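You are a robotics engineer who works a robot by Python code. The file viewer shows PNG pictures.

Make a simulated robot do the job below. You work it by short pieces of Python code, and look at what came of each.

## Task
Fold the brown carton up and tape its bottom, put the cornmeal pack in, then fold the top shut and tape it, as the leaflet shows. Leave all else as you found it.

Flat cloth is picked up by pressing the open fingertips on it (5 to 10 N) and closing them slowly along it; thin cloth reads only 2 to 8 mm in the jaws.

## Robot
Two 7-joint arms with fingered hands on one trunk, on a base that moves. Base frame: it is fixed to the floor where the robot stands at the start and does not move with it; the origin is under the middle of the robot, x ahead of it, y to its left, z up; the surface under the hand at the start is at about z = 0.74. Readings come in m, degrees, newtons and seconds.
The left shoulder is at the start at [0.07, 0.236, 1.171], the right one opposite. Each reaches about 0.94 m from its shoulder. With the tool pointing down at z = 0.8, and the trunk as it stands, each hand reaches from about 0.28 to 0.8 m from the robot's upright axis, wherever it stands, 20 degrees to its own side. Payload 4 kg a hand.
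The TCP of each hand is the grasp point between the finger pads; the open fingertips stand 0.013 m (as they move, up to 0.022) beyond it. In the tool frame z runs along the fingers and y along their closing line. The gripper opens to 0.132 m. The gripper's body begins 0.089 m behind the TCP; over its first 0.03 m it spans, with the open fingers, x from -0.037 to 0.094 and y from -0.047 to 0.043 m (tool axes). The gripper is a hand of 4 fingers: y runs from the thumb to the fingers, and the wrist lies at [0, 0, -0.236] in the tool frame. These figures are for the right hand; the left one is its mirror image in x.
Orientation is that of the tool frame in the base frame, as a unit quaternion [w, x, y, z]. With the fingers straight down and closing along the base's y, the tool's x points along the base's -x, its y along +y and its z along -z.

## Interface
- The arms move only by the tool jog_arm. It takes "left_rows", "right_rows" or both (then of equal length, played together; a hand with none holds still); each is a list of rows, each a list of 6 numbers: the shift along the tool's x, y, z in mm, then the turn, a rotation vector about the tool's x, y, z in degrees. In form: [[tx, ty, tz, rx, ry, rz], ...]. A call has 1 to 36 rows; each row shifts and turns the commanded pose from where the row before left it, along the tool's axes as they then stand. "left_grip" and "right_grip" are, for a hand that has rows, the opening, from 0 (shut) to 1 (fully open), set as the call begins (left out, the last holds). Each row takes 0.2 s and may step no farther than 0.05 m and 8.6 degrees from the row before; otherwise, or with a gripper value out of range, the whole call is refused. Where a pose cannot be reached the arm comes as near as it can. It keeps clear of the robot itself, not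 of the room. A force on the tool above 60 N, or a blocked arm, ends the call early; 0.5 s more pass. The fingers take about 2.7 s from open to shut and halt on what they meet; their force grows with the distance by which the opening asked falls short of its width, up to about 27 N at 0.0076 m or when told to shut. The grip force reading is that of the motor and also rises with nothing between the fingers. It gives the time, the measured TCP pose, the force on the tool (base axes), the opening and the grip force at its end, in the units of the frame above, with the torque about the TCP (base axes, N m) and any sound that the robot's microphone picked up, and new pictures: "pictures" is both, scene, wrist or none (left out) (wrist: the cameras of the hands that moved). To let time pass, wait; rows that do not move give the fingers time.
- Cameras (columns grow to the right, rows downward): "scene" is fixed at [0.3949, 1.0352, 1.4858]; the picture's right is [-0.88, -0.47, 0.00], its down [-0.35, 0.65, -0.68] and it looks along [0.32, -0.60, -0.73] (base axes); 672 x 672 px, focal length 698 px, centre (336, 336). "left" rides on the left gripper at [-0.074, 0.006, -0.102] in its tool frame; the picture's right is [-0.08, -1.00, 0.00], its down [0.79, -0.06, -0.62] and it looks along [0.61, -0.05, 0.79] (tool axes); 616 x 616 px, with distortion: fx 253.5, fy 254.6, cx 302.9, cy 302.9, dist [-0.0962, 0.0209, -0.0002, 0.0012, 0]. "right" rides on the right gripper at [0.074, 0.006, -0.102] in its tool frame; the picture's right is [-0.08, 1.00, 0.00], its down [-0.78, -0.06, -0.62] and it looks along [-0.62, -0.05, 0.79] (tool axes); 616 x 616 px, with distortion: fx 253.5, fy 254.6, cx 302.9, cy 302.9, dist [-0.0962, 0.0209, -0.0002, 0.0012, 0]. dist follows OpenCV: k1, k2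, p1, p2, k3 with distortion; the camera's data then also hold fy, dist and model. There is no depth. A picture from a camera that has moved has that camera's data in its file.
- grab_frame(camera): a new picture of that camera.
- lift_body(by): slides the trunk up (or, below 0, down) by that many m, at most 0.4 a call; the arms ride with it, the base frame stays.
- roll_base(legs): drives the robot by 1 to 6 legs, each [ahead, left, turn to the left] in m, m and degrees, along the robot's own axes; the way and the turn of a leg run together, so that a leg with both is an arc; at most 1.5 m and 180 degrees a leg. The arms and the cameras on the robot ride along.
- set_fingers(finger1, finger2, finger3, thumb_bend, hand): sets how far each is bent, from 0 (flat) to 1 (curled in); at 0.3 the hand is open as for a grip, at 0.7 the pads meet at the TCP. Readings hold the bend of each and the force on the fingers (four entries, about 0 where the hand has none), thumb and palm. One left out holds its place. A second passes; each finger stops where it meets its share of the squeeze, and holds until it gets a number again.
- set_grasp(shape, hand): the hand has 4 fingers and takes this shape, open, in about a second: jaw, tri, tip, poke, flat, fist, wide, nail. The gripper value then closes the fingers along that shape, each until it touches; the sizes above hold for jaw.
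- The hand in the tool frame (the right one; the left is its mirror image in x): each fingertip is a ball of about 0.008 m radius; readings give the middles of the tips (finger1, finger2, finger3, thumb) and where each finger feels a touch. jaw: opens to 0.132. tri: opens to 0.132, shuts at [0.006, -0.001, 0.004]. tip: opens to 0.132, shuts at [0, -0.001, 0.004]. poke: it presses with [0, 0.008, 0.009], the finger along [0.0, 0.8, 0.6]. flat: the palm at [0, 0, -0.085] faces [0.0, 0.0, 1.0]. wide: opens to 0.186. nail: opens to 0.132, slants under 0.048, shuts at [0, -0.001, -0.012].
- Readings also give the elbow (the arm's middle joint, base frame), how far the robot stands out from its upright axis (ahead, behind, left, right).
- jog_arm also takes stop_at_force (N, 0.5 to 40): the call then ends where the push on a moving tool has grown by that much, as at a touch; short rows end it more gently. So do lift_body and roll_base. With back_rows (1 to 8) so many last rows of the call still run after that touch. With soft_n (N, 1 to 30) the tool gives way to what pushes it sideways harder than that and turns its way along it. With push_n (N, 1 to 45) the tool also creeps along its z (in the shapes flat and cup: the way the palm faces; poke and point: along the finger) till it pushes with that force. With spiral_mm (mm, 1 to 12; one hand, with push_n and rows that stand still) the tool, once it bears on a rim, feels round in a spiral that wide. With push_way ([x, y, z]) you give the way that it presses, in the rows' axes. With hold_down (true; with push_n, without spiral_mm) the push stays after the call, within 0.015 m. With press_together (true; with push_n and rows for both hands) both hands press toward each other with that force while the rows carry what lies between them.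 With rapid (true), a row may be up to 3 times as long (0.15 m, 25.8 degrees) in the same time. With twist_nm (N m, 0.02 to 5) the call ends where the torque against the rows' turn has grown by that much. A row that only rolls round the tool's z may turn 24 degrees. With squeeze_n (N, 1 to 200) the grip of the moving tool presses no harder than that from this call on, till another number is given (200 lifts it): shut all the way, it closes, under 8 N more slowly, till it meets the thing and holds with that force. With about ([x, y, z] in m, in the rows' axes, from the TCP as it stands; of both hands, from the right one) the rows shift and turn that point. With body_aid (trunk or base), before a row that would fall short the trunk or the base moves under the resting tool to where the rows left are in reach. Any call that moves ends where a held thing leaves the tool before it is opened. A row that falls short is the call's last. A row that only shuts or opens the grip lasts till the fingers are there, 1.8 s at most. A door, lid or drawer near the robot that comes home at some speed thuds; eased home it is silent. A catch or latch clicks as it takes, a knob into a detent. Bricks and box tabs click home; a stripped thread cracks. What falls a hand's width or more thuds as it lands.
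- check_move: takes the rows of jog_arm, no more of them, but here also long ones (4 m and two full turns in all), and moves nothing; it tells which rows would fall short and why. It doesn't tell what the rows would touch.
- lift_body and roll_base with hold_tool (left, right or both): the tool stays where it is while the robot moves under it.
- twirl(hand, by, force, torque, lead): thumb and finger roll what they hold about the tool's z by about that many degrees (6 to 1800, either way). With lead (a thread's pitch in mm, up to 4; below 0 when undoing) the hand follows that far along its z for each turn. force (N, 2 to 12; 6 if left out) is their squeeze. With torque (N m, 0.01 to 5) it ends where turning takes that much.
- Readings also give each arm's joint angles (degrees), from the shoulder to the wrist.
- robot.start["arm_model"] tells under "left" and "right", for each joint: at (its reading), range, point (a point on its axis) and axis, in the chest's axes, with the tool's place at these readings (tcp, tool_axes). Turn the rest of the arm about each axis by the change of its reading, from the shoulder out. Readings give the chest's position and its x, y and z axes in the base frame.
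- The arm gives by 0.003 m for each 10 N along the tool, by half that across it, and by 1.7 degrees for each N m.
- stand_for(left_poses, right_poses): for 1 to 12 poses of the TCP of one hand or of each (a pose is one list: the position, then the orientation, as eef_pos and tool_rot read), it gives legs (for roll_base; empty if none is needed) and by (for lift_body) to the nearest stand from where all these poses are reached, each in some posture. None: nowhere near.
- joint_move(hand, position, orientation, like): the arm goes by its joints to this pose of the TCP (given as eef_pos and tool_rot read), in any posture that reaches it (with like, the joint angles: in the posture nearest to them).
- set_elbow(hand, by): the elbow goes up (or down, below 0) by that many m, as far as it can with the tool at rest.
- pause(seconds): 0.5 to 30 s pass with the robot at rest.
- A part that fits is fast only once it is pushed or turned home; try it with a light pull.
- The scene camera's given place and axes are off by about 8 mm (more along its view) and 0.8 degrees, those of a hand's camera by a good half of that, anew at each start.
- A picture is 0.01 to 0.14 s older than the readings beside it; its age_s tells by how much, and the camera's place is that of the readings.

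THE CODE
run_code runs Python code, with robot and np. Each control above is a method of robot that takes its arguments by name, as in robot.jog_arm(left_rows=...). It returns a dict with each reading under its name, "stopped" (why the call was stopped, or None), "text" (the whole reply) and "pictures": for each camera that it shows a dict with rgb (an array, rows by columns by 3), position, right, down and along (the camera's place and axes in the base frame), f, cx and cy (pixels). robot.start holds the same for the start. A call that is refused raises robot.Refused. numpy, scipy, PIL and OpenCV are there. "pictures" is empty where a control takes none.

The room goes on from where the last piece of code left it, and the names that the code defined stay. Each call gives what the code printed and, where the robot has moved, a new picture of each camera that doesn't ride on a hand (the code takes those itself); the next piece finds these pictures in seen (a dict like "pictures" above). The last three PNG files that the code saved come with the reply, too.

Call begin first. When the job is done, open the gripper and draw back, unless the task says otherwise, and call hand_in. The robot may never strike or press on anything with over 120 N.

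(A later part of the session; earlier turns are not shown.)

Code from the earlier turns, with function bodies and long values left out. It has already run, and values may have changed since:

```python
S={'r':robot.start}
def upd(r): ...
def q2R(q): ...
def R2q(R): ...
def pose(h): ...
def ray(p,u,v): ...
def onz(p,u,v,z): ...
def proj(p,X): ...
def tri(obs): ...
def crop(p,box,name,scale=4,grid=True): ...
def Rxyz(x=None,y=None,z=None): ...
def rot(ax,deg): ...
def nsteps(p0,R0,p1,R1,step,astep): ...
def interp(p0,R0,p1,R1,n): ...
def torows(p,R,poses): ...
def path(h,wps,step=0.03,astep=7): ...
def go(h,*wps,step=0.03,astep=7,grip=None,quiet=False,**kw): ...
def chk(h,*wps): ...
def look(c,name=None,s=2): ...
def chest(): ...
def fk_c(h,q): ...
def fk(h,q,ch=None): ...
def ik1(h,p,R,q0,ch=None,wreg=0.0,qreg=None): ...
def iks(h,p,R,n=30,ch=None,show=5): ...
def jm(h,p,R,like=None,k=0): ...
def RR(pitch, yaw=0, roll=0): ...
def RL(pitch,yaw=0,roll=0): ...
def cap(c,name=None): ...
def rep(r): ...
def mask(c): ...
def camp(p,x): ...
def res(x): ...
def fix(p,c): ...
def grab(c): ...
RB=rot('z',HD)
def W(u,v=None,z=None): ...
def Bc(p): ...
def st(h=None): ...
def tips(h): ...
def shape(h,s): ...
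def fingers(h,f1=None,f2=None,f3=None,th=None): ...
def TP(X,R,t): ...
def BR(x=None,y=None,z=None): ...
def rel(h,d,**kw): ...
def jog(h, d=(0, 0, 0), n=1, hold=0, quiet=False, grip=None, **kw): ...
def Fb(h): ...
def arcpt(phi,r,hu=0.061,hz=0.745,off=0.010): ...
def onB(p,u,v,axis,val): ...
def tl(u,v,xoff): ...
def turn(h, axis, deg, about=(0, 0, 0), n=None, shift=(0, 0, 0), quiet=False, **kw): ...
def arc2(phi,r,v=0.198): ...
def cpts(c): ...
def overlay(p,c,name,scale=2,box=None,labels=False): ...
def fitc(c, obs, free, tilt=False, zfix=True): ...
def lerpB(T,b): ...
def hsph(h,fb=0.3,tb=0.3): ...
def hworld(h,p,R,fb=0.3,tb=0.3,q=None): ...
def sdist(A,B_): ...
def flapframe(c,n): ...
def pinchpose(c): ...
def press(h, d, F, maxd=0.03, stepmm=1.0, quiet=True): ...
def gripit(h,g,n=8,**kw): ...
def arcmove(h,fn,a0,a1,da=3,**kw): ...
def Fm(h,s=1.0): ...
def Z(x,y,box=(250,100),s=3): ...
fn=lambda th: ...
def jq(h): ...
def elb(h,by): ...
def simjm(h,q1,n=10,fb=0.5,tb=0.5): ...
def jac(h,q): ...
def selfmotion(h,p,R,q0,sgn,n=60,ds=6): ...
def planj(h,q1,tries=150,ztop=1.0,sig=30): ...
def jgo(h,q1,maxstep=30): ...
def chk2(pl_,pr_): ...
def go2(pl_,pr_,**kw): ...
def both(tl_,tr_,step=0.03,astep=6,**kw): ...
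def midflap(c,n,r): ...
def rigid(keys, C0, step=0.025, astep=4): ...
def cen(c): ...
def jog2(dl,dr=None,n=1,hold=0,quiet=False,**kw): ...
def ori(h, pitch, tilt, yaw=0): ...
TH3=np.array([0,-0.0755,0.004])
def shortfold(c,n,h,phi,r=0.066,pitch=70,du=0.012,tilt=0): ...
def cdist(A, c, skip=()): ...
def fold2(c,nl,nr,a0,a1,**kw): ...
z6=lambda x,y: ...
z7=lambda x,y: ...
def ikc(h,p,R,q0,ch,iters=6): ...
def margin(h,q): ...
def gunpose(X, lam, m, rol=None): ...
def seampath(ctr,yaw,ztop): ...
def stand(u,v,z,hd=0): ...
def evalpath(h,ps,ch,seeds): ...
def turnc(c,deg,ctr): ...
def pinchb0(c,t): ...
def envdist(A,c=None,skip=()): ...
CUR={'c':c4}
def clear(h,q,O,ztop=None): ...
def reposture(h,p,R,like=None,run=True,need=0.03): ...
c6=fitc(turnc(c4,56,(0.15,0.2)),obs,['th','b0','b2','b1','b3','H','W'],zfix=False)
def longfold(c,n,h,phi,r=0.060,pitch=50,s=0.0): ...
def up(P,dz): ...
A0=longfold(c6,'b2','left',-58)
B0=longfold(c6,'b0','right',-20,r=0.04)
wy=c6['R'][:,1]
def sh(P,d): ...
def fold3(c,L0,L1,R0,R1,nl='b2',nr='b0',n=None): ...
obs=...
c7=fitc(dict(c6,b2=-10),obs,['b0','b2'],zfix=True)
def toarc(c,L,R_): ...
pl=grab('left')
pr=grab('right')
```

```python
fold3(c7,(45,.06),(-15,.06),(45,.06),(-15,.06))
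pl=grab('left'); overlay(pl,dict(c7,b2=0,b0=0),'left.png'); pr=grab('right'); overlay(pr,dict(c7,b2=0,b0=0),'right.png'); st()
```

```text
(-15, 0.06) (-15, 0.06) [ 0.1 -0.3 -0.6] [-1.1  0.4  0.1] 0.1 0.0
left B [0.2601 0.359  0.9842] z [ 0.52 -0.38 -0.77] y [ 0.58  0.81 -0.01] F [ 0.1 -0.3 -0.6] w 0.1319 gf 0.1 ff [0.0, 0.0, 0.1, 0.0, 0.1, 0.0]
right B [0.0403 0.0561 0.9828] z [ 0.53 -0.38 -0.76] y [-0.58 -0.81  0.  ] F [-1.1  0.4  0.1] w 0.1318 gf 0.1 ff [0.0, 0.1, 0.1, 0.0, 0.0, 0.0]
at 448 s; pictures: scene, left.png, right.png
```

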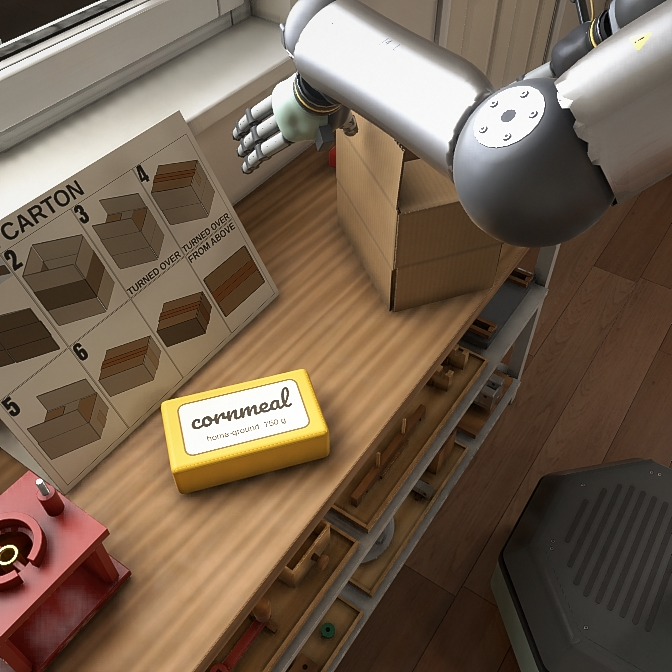

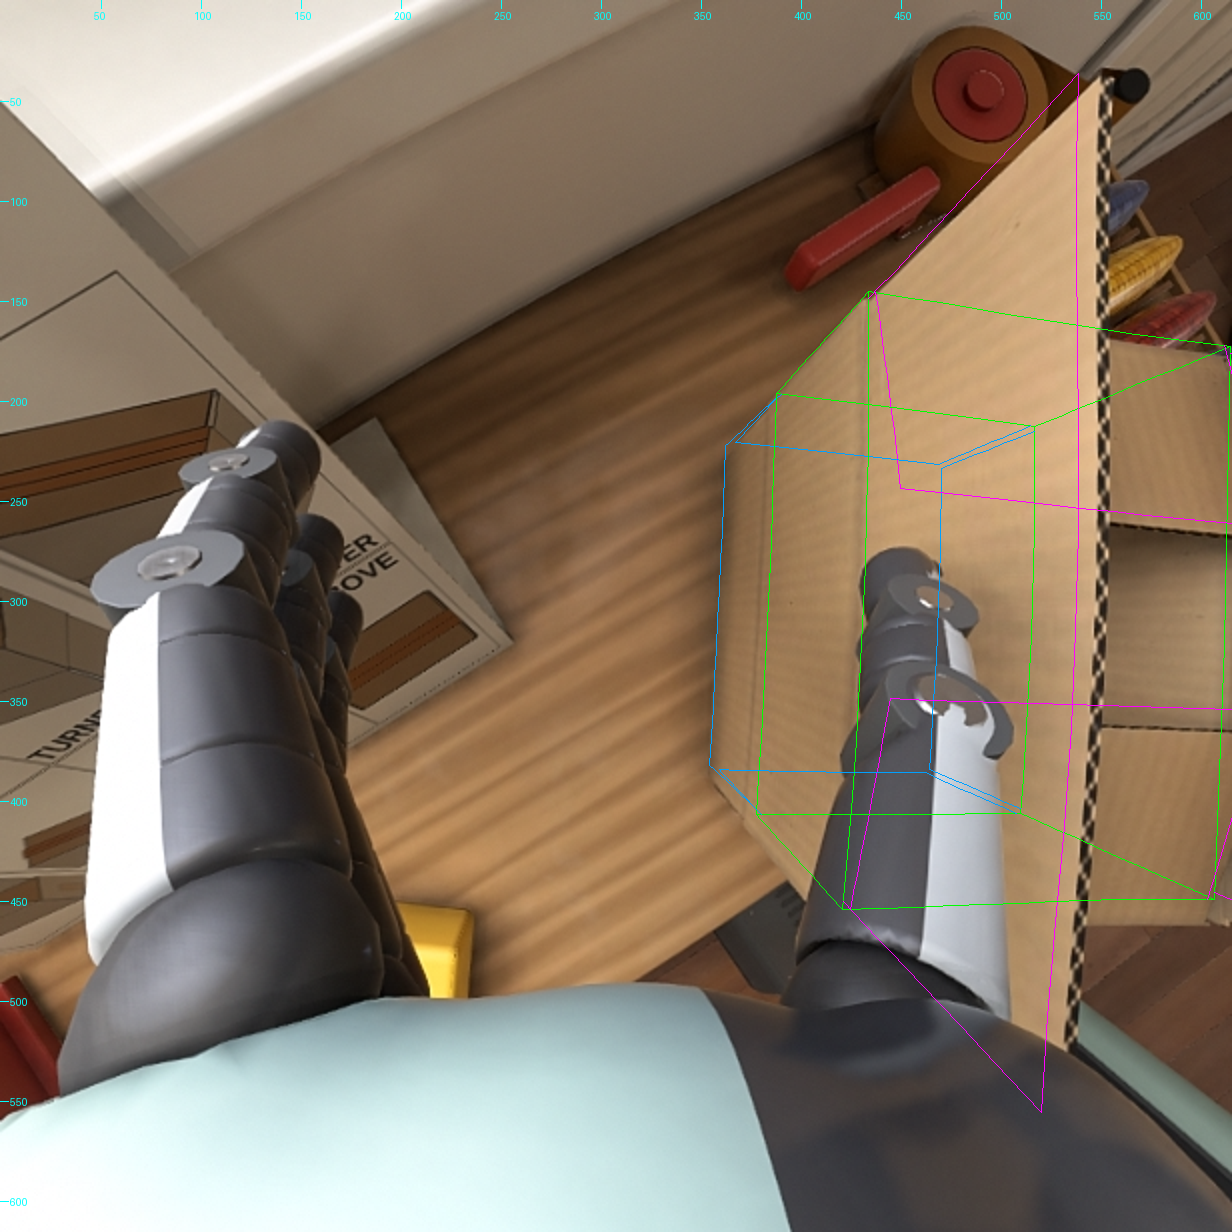

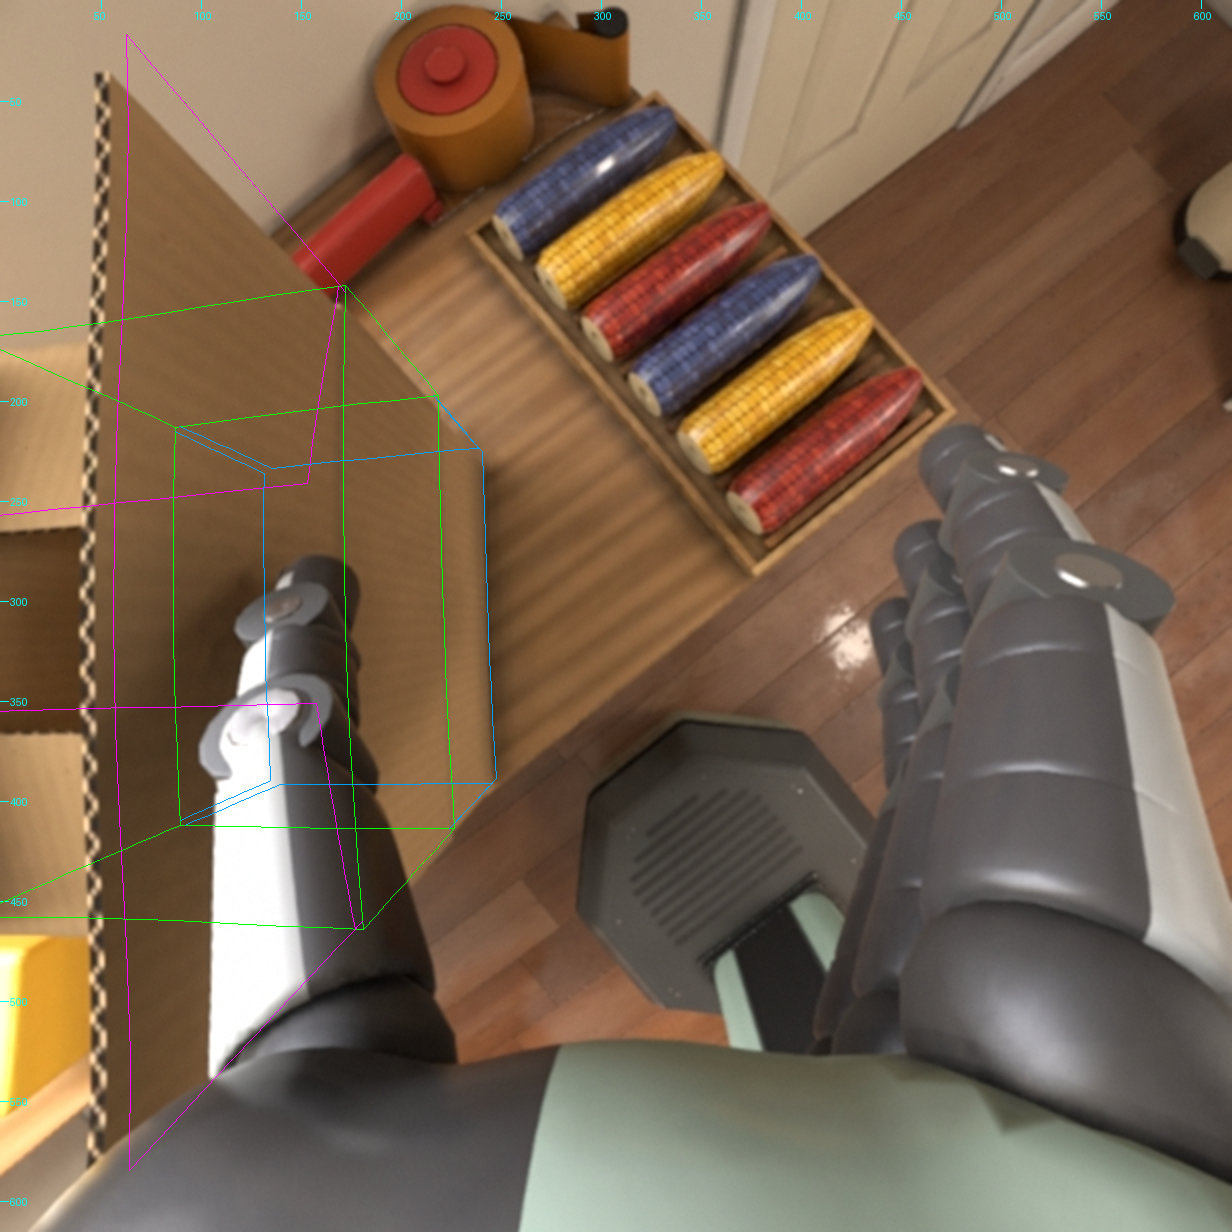

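```python
jog2(0.01*wy+[0,0,0.08],-0.01*wy+[0,0,0.08],n=4,quiet=True)
go('right',(W(0.08,-0.08,1.06),RR(50,-5)),quiet=True)
go('left',(W(0.10,0.24,1.06),RL(55,-35)),grip=0.05); upd(robot.pause(seconds=1.5))
print(jq('left'),jq('right'),S['r']['left_fingertips'])
pl=grab('left'); overlay(pl,dict(c7,b2=3,b0=3),'left.png',labels=True); pr=grab('right'); overlay(pr,dict(c7,b2=3,b0=3),'right.png',labels=True)
```

```text
>> right hand out of reach, approached as far as the arm can: row 4 (row 4: joint 6, 7 at its end (1 is at the shoulder); short by 0.011 m and 0.0 degrees)
>> left hand out of reach, approached as far as the arm can: row 7 (row 7: joint 5, 7 at its end (1 is at the shoulder); short by 0.01 m and 1.0 degrees)
left B [0.1264 0.2605 1.0587] z [ 0.49 -0.34 -0.8 ] y [0.58 0.82 0.  ] F [-0.3 -0.1 -0.1] w 0.0438 gf 0.0 ff [0.0, 0.0, 0.0, 0.0, 0.0, 0.0]
  off by 0.0334 1.6
[ 24.   17.7 -23.5 110.4 -83.8 -58.7 172.5] [ -6.7  -6.4  -1.4 130.7  56.1 -78.7  35.2] [[-0.0234, 0.0108, 0.0043], [0.0001, 0.0107, 0.0046], [0.0225, 0.0109, 0.0056], [-0.0003, -0.0123, 0.0027]]
at 455 s; pictures: scene, left.png, right.png
```

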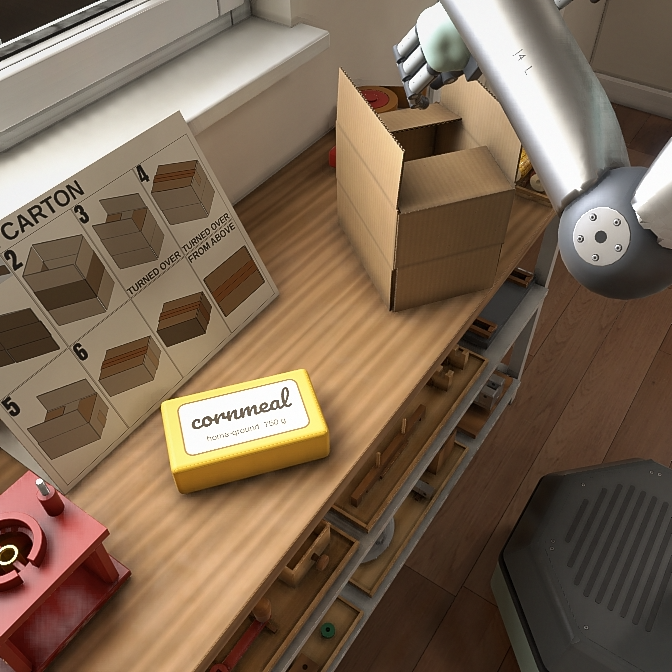

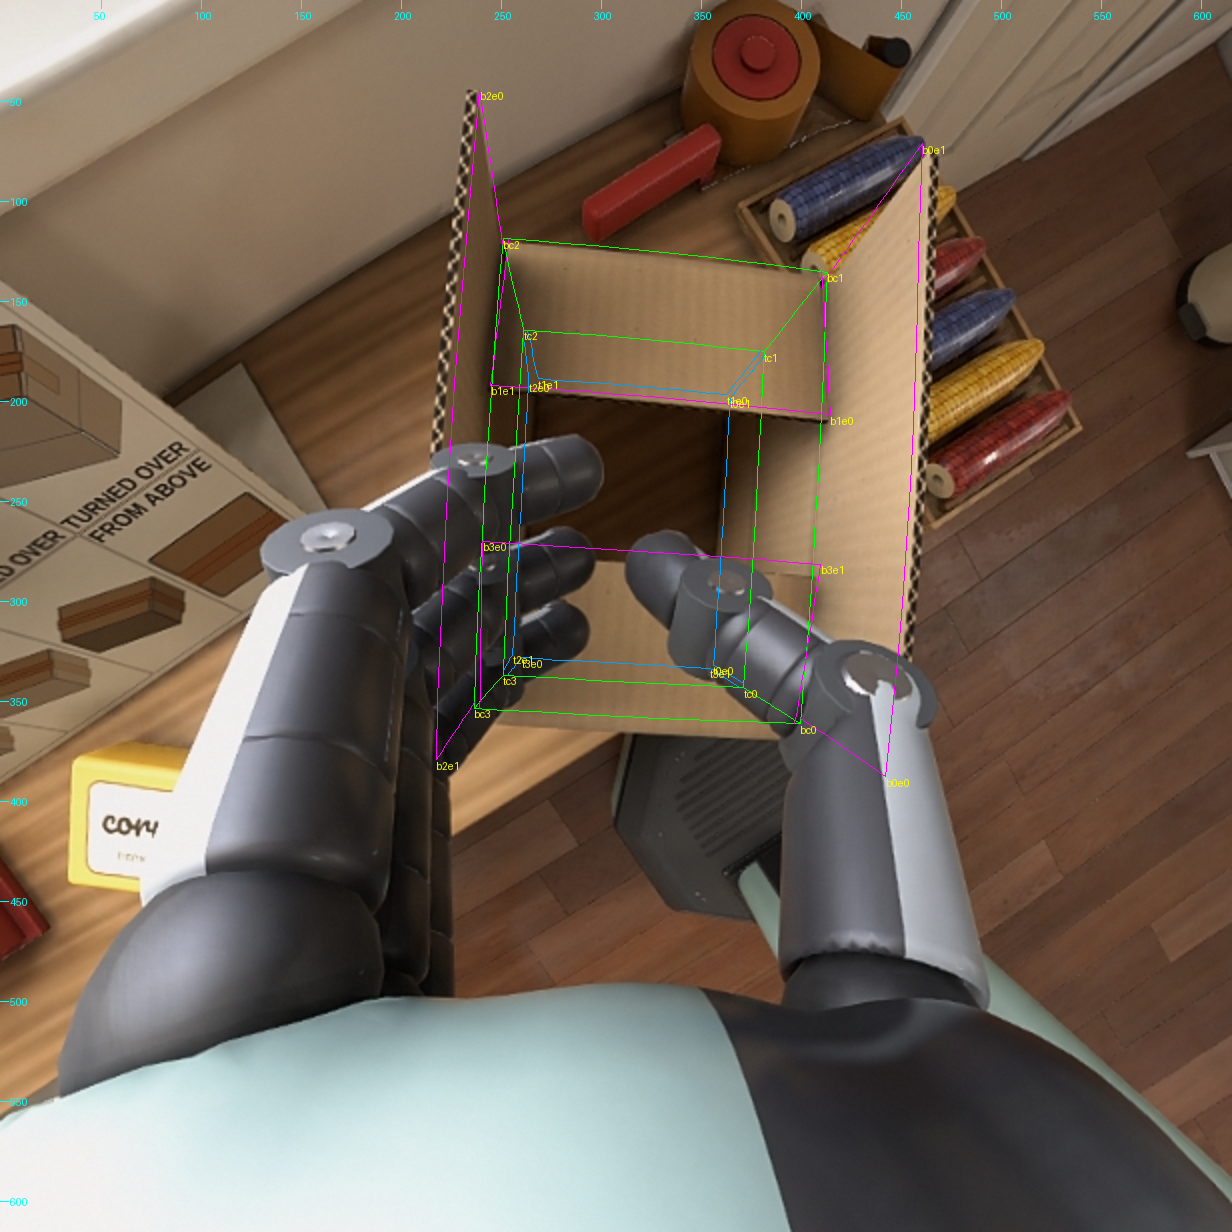

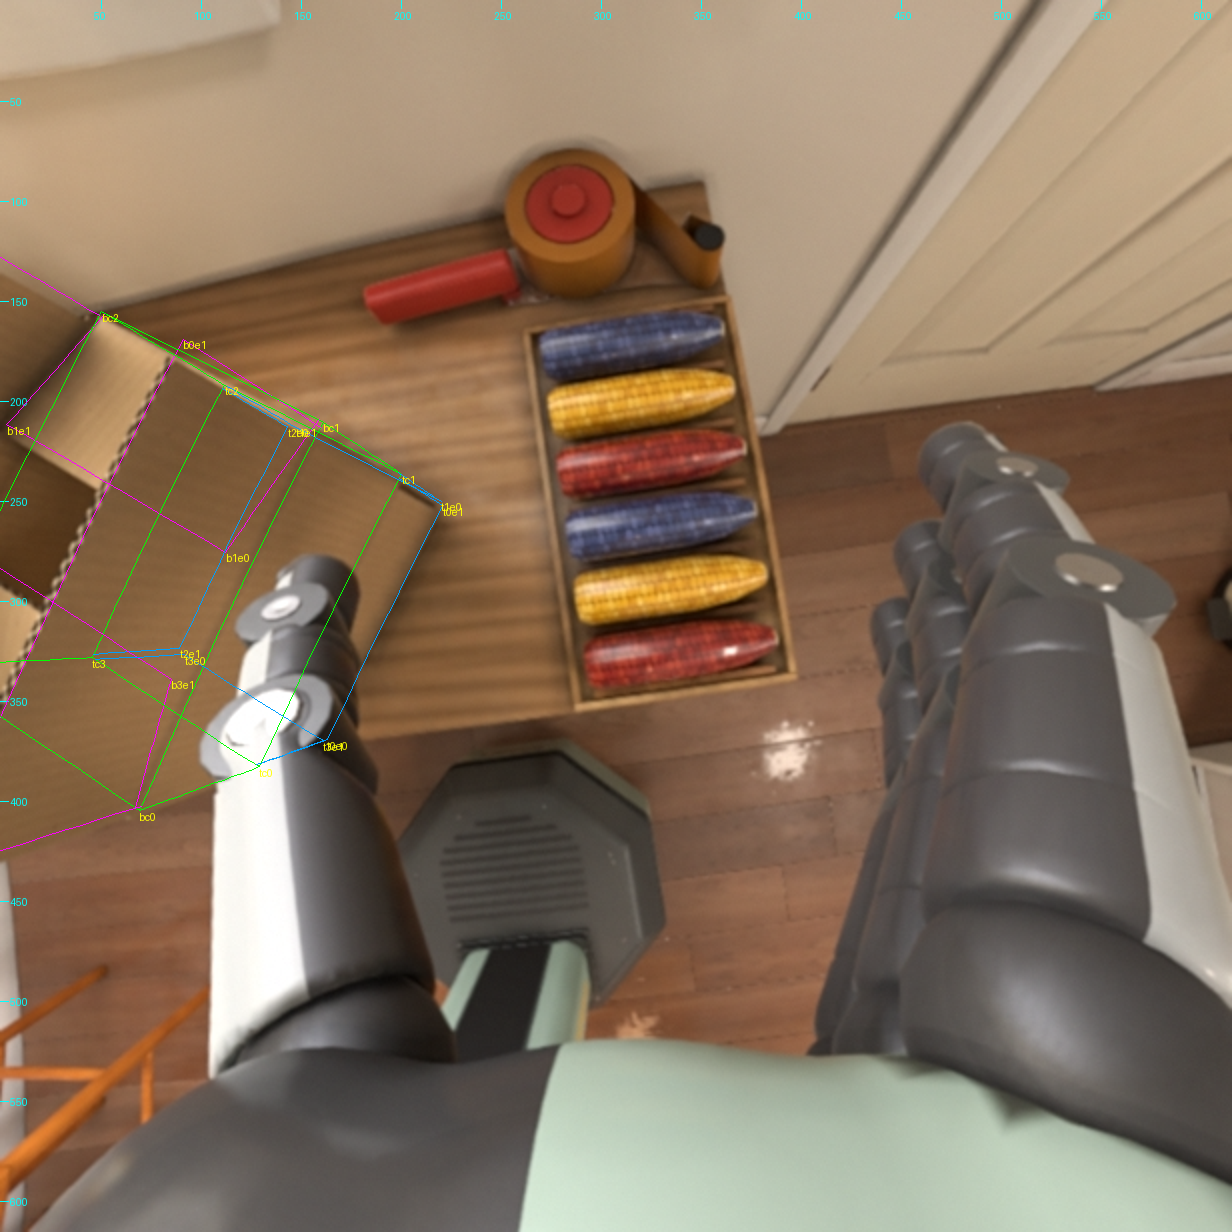

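```python
obs=[(pl,'bc2',250,121),(pl,'bc1',411,139),(pl,'b2e0',236,45),(pl,'b0e1',464,74),(pl,'b1e0',412,211),(pl,'b1e1',245,194),(pl,'b3e1',409,287),(pl,'bc3',236,361),(pl,'bc0',399,369),(pr,'b0e1',84,178),(pr,'t0e1',218,256),(pr,'bc2',47,158),(pr,'b1e1',0,214)]
c7=fitc(dict(c7,b2=3,b0=3),obs,['b0','b2','b1','b3'],zfix=True); CUR['c']=c7
def pressshort(c,n,h,phi,pitch=62,roll=25,r=0.064):
    cc=dict(c); cc[n]=phi; r0_,d,f,no=flapframe(cc,n); q=cpts(cc)
    ax=c['R'][:,0]*np.sign(c['R'][0,0]); yaw=np.degrees(np.arctan2(ax[1],ax[0]))
    R=RL(pitch,yaw,roll) if h=='left' else RR(pitch,yaw,-roll)
    T=hsph(h,0.68,0.68)[[0,9,18,27],:3]; k=np.argmin((T@R.T@RB)@no)
    X=(q[n+'r0']+q[n+'r1'])/2+f*r+no*0.010; 
    p,R=TP(X,R,T[k]); lat=(Bc(p)-X)@d
    return (p-RB@d*lat*0.7,R),k
for n,pitch in (('b1',58),('b3',66)):
    for a in (65,90,110,130):
        P_,k=pressshort(c7,n,'left',a,pitch); cc=dict(c7); cc[n]=max(a,c7[n]); H_=hworld('left',*P_,.68,.68)
        print(n,a,k,Bc(P_[0]),cdist(H_,cc,(n,)),cdist(H_,cc))
    chk('left',up(pressshort(c7,n,'left',65,pitch)[0],0.05),*[pressshort(c7,n,'left',a,pitch)[0] for a in (65,90,110,130)])
```

```text
res [0.6 2.3 2.4 2.4 2.2 2.5 0.4 3.5 2.7 5.  1.7 0.7 0.8]
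o [0.0019 0.2104 0.8308] x [ 0.8113 -0.5847  0.    ] z [0.     0.0001 1.    ] {'b0': 1.9789, 'b2': 1.995, 'b1': 79.0989, 'b3': 80.0381}
b1 65 2 [0.2096 0.1593 0.9761] (0.024, 'b0', 33) (0.015, 'b1', 18)
b1 90 2 [0.2013 0.1653 0.95  ] (0.025, 'b0', 33) (-0.0, 'b1', 18)
b1 110 2 [0.2016 0.165  0.9275] (0.02, 'w1', 0) (-0.0, 'b1', 18)
b1 130 0 [0.1829 0.1858 0.8844] (0.004, 'b3', 36) (-0.0, 'b1', 0)
6 rows: every row is in reach
left fingertips at the last pose, as now bent (base frame): [[0.739, 0.149, 0.893], [0.732, 0.168, 0.882], [0.726, 0.187, 0.871], [0.711, 0.158, 0.879]]
b3 65 0 [0.0752 0.2631 0.9575] (0.015, 'w3', 18) (0.006, 'b3', 18)
b3 90 2 [0.1109 0.23   0.9483] (0.024, 'b0', 33) (-0.0, 'b3', 18)
b3 110 2 [0.1105 0.2302 0.9258] (0.025, 'b0', 33) (-0.0, 'b3', 18)
b3 130 2 [0.104  0.235  0.9048] (0.023, 'w3', 33) (-0.0, 'b3', 18)
6 rows: every row is in reach
left fingertips at the last pose, as now bent (base frame): [[0.667, 0.206, 0.91], [0.659, 0.226, 0.902], [0.652, 0.246, 0.893], [0.637, 0.216, 0.9]]
at 455 s; pictures: scene
```

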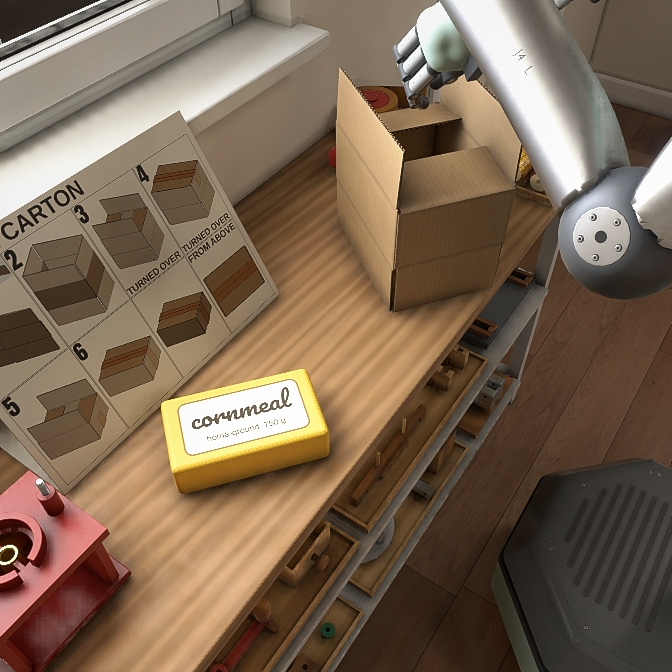

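```python
def pressshort(c,n,h,phi,pitch=62,roll=25,r=0.066):
    cc=dict(c); cc[n]=phi; r0_,d,f,no=flapframe(cc,n); q=cpts(cc)
    ax=c['R'][:,0]*np.sign(c['R'][0,0]); yaw=np.degrees(np.arctan2(ax[1],ax[0]))
    R=RL(pitch,yaw,roll) if h=='left' else RR(pitch,yaw,-roll)
    T=hsph(h,0.68,0.68)[18,:3]
    X=(q[n+'r0']+q[n+'r1'])/2+f*r+no*0.010; 
    p,R=TP(X,R,T); lat=(Bc(p)-X)@d
    return (p-RB@d*lat*0.7,R)
def overbend(c,n,h,pitch,amax=130,a0=68,**k):
    P_=pressshort(c,n,h,a0,pitch,**k); go(h,up(P_,0.04),quiet=True); go(h,P_,step=0.01,quiet=True,stop_at_force=5)
    for a in (90,110,122,amax):
        r=go(h,pressshort(c,n,h,a,pitch,**k),step=0.006,quiet=True,stop_at_force=8); print(n,a,Fm(h,0.5),S['r'][h+'_finger forces'])
        if r['stopped']: break
    go(h,pressshort(c,n,h,110,pitch,**k),pressshort(c,n,h,80,pitch,**k),up(P_,0.03),step=0.01,quiet=True)
overbend(c7,'b3','left',66)
print(cdist(hworld('left',*pressshort(c7,'b1','left',130,55),.68,.68),dict(c7,b3=92,b1=130),('b1',)))
pl=grab('left'); overlay(pl,dict(c7,b3=90),'left.png')
```

```text
b3 90 [-0.3 -0.   1. ] [0.1, 0.0, 1.0, 0.1, 0.0, 0.0]
b3 110 [ 0.7 -0.6  2.4] [0.0, 0.0, 1.9, 0.0, 0.0, 0.0]
b3 122 [ 0.2 -0.7  2.8] [0.1, 0.0, 2.5, 0.0, 0.1, 0.0]
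b3 130 [-0.4 -0.   2.7] [0.0, 0.0, 2.6, 0.0, 0.0, 0.0]
(0.013, 'w1', 0)
at 468 s; pictures: scene, left.png
```

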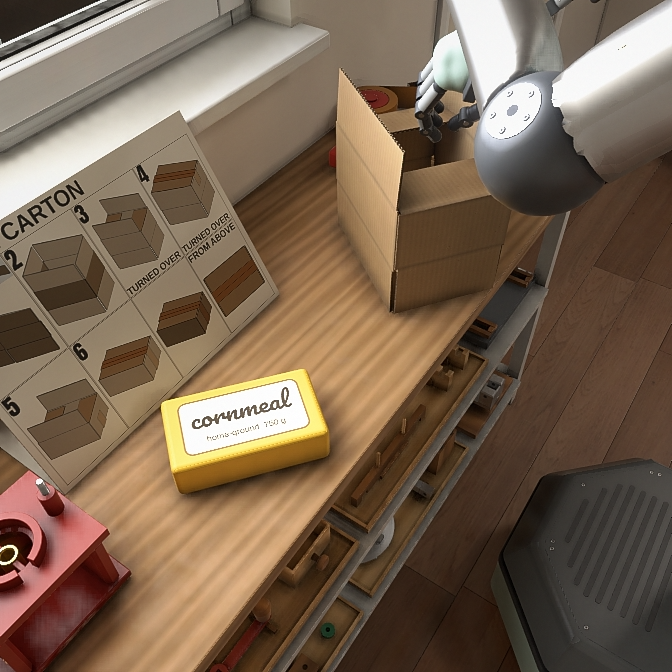

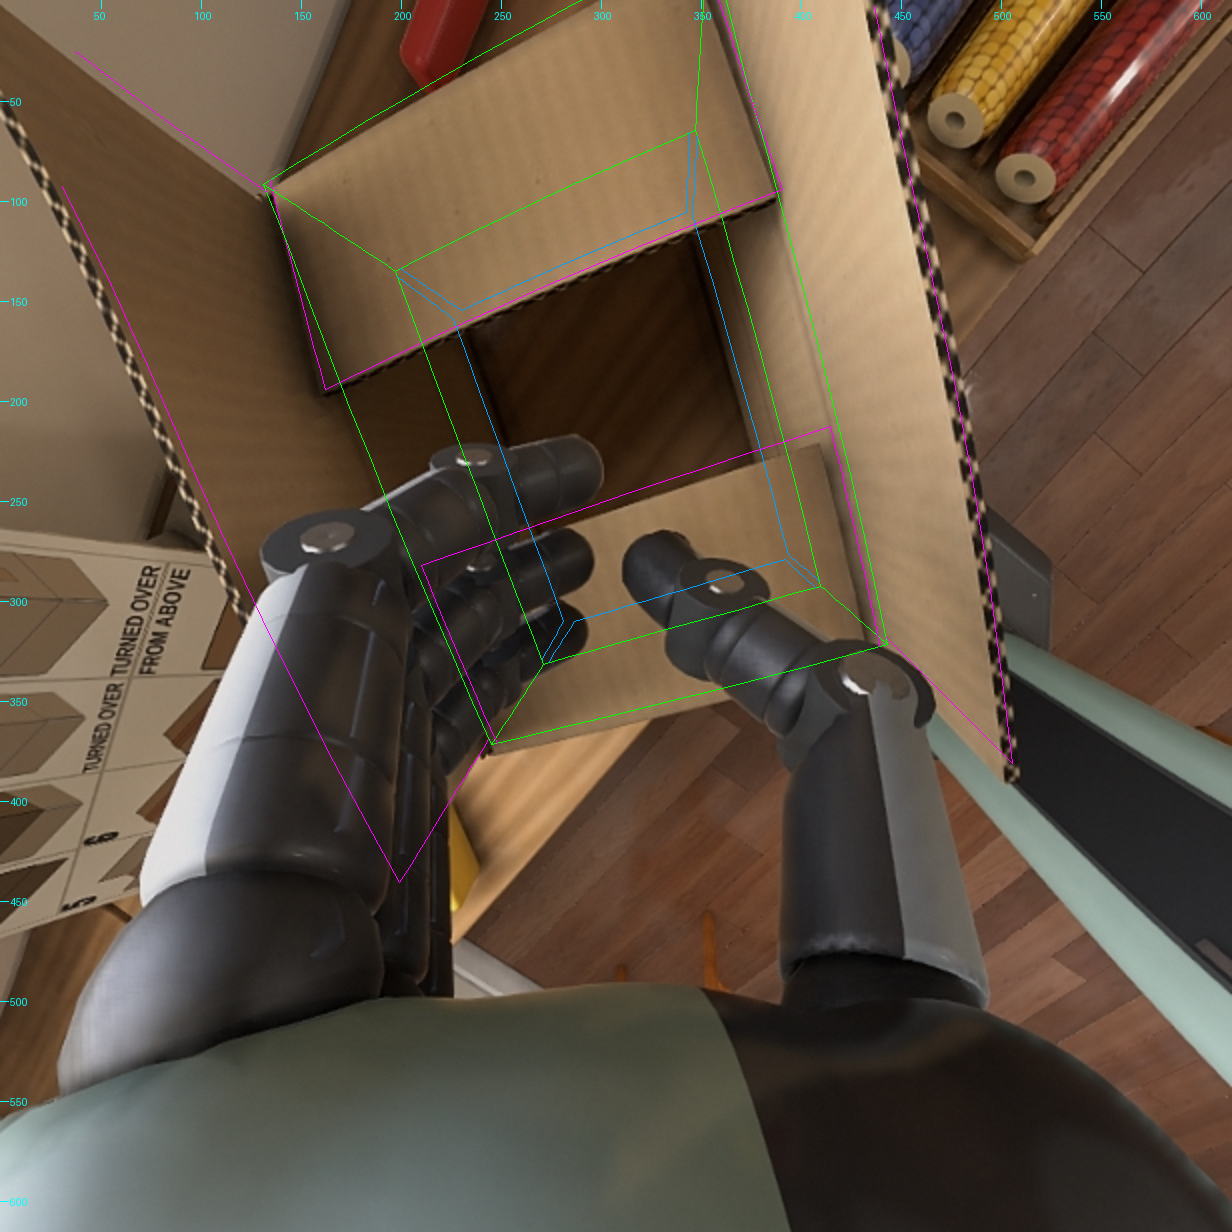

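```python
overbend(c7,'b1','left',55)
go('left',(W(0.13,0.24,1.04),RL(50,-25,10)),quiet=True)
pl=grab('left'); ps=grab('scene'); overlay(pl,dict(c7,b3=93,b1=93),'left.png');overlay(ps,dict(c7,b3=93,b1=93),'a.png',4,(290,30,550,320)); print(jq('left'))
```

```text
b1 90 [0.5 1.5 1.1] [0.0, 0.0, 1.2, 0.0, 0.1, 0.1]
b1 110 [-0.6 -0.5  2.3] [0.1, 0.1, 2.4, 0.0, 0.1, 0.1]
b1 122 [-0.5  0.1  2.8] [0.0, 0.1, 2.3, 0.1, 0.1, 0.0]
  off by 0.003 0.7
b1 130 [-0.8  1.1  6. ] [2.5, 0.2, 0.1, 0.0, 2.8, 0.1]
  off by 0.0045 0.5
[ 22.1  22.5 -36.8 112.2 -54.7 -65.4 156.7]
at 484 s; pictures: scene, left.png, a.png
```

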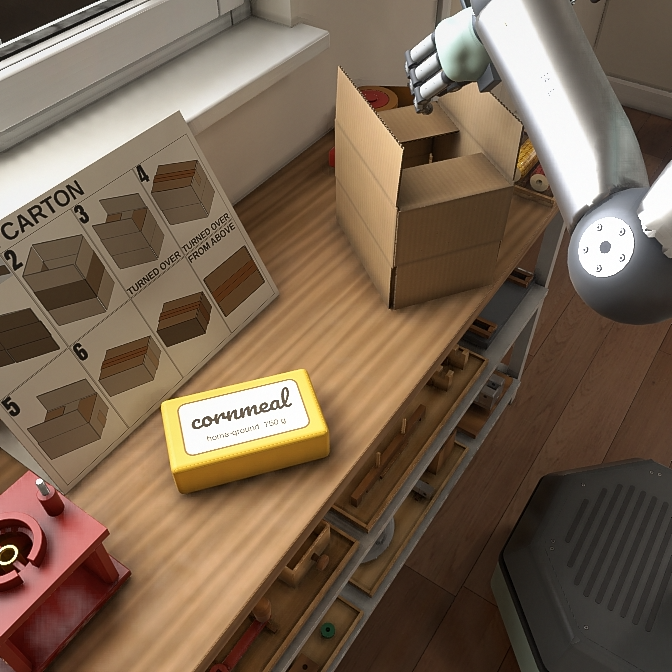

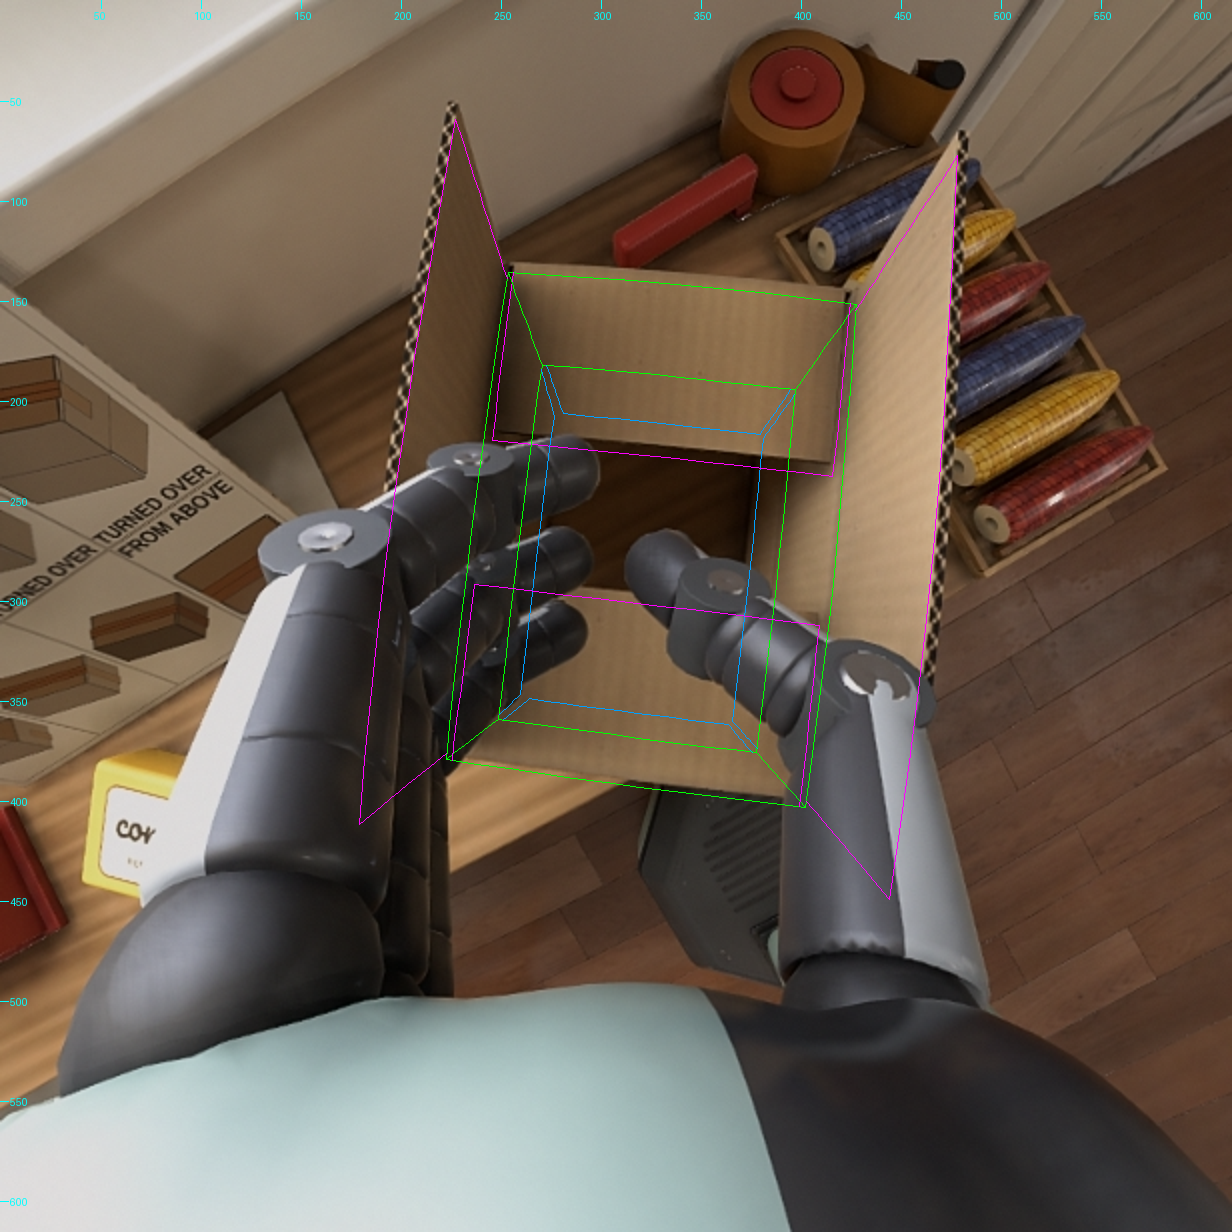

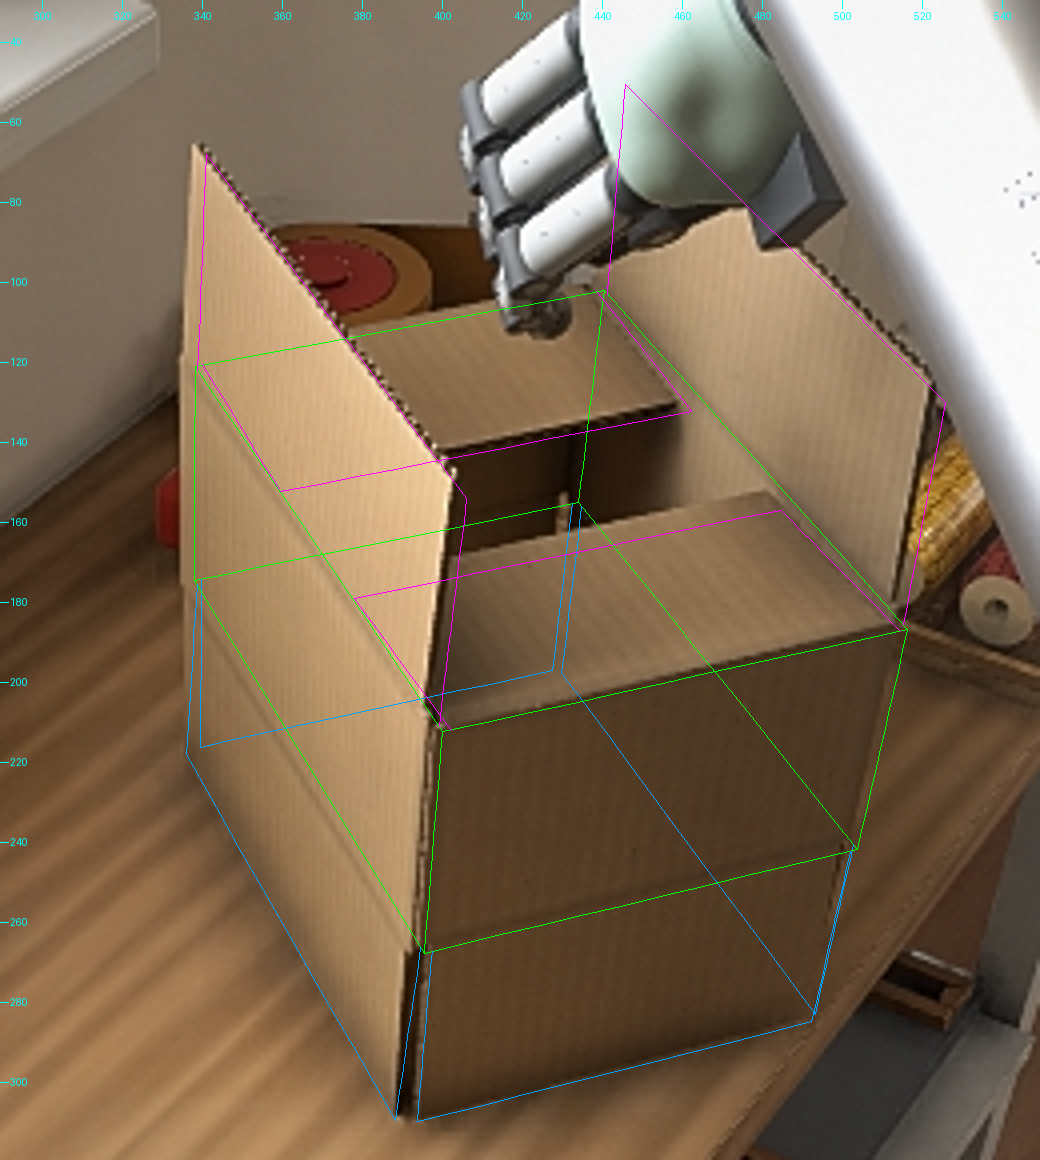

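```python
z4=lambda x,y:Z(x,y,(290,30),4)
obs=[(pl,'bc2',254,131),(pl,'bc1',424,144),(pl,'b2e0',225.5,51),(pl,'b0e1',481,65),(pl,'b1e0',414,231),(pl,'b1e1',248,216),(pl,'b3e1',409,307),(pl,'bc3',225,375),
(ps,'b2e0',*z4(196,145)),(ps,'b2e1',*z4(452,472)),(ps,'bc3',*z4(436,718)),(ps,'bc0',*z4(897,614)),(ps,'b3e1',*z4(768,491)),(ps,'b1e0',*z4(682,400)),(ps,'t3e0',*z4(412,1110)),(ps,'t3e1',*z4(808,1012))]
c8=fitc(dict(c7,b1=92,b3=92),obs,['b0','b2','b1','b3','t3'],zfix=True); CUR['c']=c8; wy=c8['R'][:,1]; print(cen(c8))
def longfold(c,n,h,phi,r=0.060,pitch=45,s=0.0):
    cc=dict(c); cc[n]=phi; r0_,d,f,no=flapframe(cc,n); q=cpts(cc)
    ax=c['R'][:,0]*np.sign(c['R'][0,0]); yaw=np.degrees(np.arctan2(ax[1],ax[0]))
    X=(q[n+'r0']+q[n+'r1'])/2+f*r+no*0.011+ax*s
    return TP(X,(RL if h=='left' else RR)(pitch,yaw),TH3)
def fold3(c,L0,L1,R0,R1,nl='b2',nr='b0',n=None,F=8):
    n=n or int(np.ceil(max(abs(L1[0]-L0[0]),abs(R1[0]-R0[0]))/4)); T=np.linspace(0,1,n+1)
    f=lambda a,b,t:[x+(y-x)*t for x,y in zip(a,b)]
    rl=[longfold(c,nl,'left',*f(L0,L1,t)) for t in T]; rr=[longfold(c,nr,'right',*f(R0,R1,t)) for t in T]
    r=upd(robot.jog_arm(left_rows=torows(*rl[0],rl[1:])+[[0]*6]*2,right_rows=torows(*rr[0],rr[1:])+[[0]*6]*2,stop_at_force=F)); rep(r)
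    print(L1,R1,Fb('left').round(1),Fb('right').round(1),S['r']['left_finger forces'][4],S['r']['right_finger forces'][4]); return r
A0=longfold(c8,'b2','left',-15); B0=longfold(c8,'b0','right',-15)
go('left',up(A0,0.07),grip=1,quiet=True); upd(robot.pause(seconds=2)); go('right',up(B0,0.06),quiet=True)
both(A0,B0,step=0.012,stop_at_force=3)
a=-15
for b_ in (8,20,32,45):
    r=fold3(c8,(a,.06),(b_,.06),(a,.06),(b_,.06)); a=b_
    if r['stopped'] or np.linalg.norm(Fb('left'))>10: break
pl=grab('left'); overlay(pl,dict(c8,b2=a,b0=a),'left.png')
```

```text
res [1.5 2.7 0.3 1.5 0.6 1.8 3.3 2.2 0.7 4.4 0.7 0.7 1.5 2.3 0.8 0.7]
o [0.0077 0.2053 0.831 ] x [ 0.8168 -0.5769  0.    ] z [0.     0.0001 1.    ] {'b0': 0.2458, 'b2': 1.4628, 'b1': 95.4366, 'b3': 92.1691, 't3': -0.737}
[0.1557 0.2058 0.8792]
>> right hand out of reach, approached as far as the arm can: row 5 (row 5: joint 6, 7 at its end (1 is at the shoulder); short by 0.009 m and 2.0 degrees)
  off by 0.0073 2.2
left B [0.2622 0.3625 0.9862] z [ 0.58 -0.41 -0.71] y [0.58 0.82 0.  ] F [-0.   0.3  0.1] w 0.1318 gf 0.0 ff [0.0, 0.1, 0.0, 0.0, 0.0, 0.0]
right B [0.0439 0.0515 0.9861] z [ 0.58 -0.41 -0.7 ] y [-0.57 -0.82  0.  ] F [-0.5 -0.2  0. ] w 0.1318 gf 0.0 ff [0.0, 0.0, 0.0, 0.1, 0.0, 0.0]
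(8, 0.06) (8, 0.06) [ 1.5  0.7 -1.3] [ 0.1 -0.9  0.6] 1.4 1.4
(20, 0.06) (20, 0.06) [4.4 4.4 0.2] [-2.3 -3.9  0.3] 4.6 5.3
(32, 0.06) (32, 0.06) [3.2 4.2 1.8] [-3.9 -5.8  1.6] 5.2 6.6
(45, 0.06) (45, 0.06) [3.4 3.9 2.7] [-3.4 -4.4  3.9] 4.6 6.8
at 502 s; pictures: scene, left.png
```

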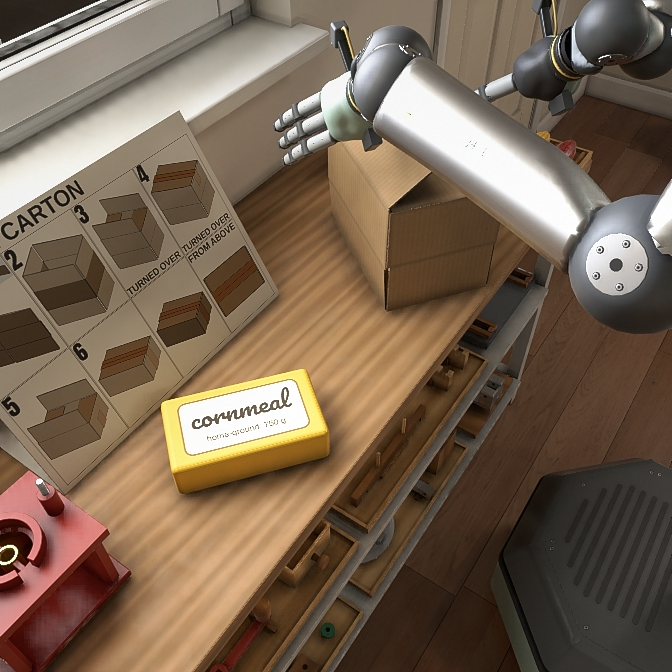

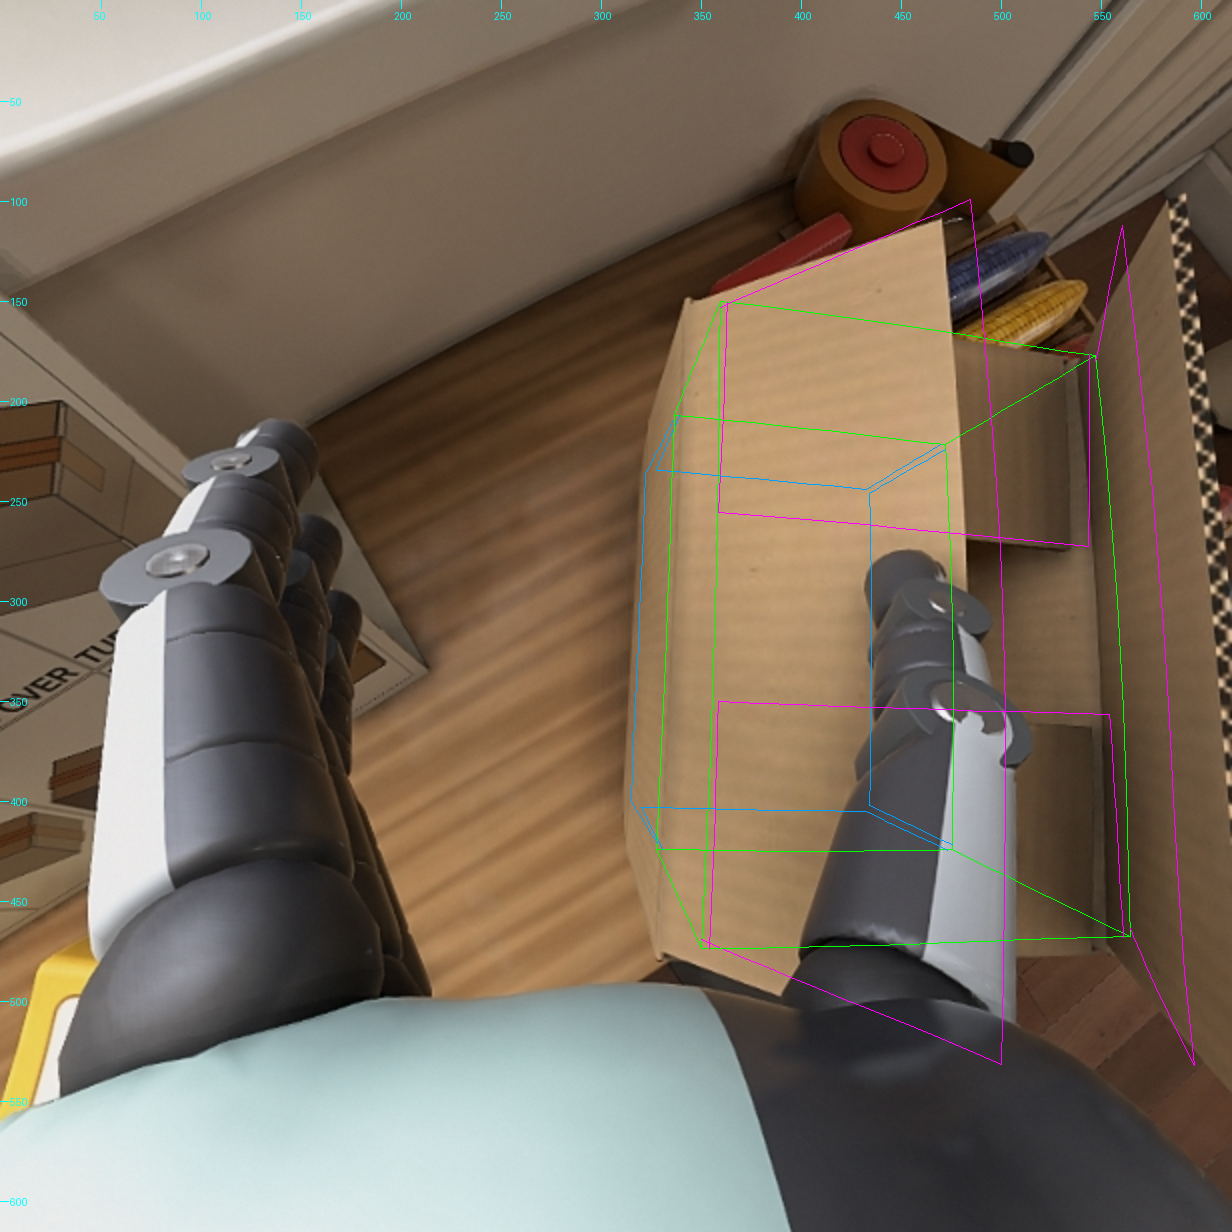

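```python
L0,R0=(45,.06),(45,.06)
for L1,R1 in [((55,.056),(60,.064)),((70,.054),(72,.066)),((82,.054),(82,.066)),((88,.054),(88,.066))]:
    r=fold3(c8,L0,L1,R0,R1); L0,R0=L1,R1
    if r['stopped'] or max(np.linalg.norm(Fb('left')),np.linalg.norm(Fb('right')))>12: break
print(tips('left')[3],tips('right')[3])
pl=grab('left'); overlay(pl,dict(c8,b2=90,b0=90),'left.png'); pr=grab('right'); overlay(pr,dict(c8,b2=90,b0=90),'right.png')
```

```text
(55, 0.056) (60, 0.064) [1.4 1.7 3.4] [-3.4 -3.3  3.4] 4.2 5.8
(70, 0.054) (72, 0.066) [0.5 2.5 3.8] [-2.8 -3.9  4.3] 3.8 6.3
(82, 0.054) (82, 0.066) [ 0.5 -0.6  2.8] [-1.5 -2.8  4.3] 3.1 5.2
(88, 0.054) (88, 0.066) [0.2 0.2 3.5] [-1.5 -2.5  5. ] 3.2 5.5
[0.1739 0.232  0.9427] [0.1438 0.1873 0.9436]
at 507 s; pictures: scene, left.png, right.png
```

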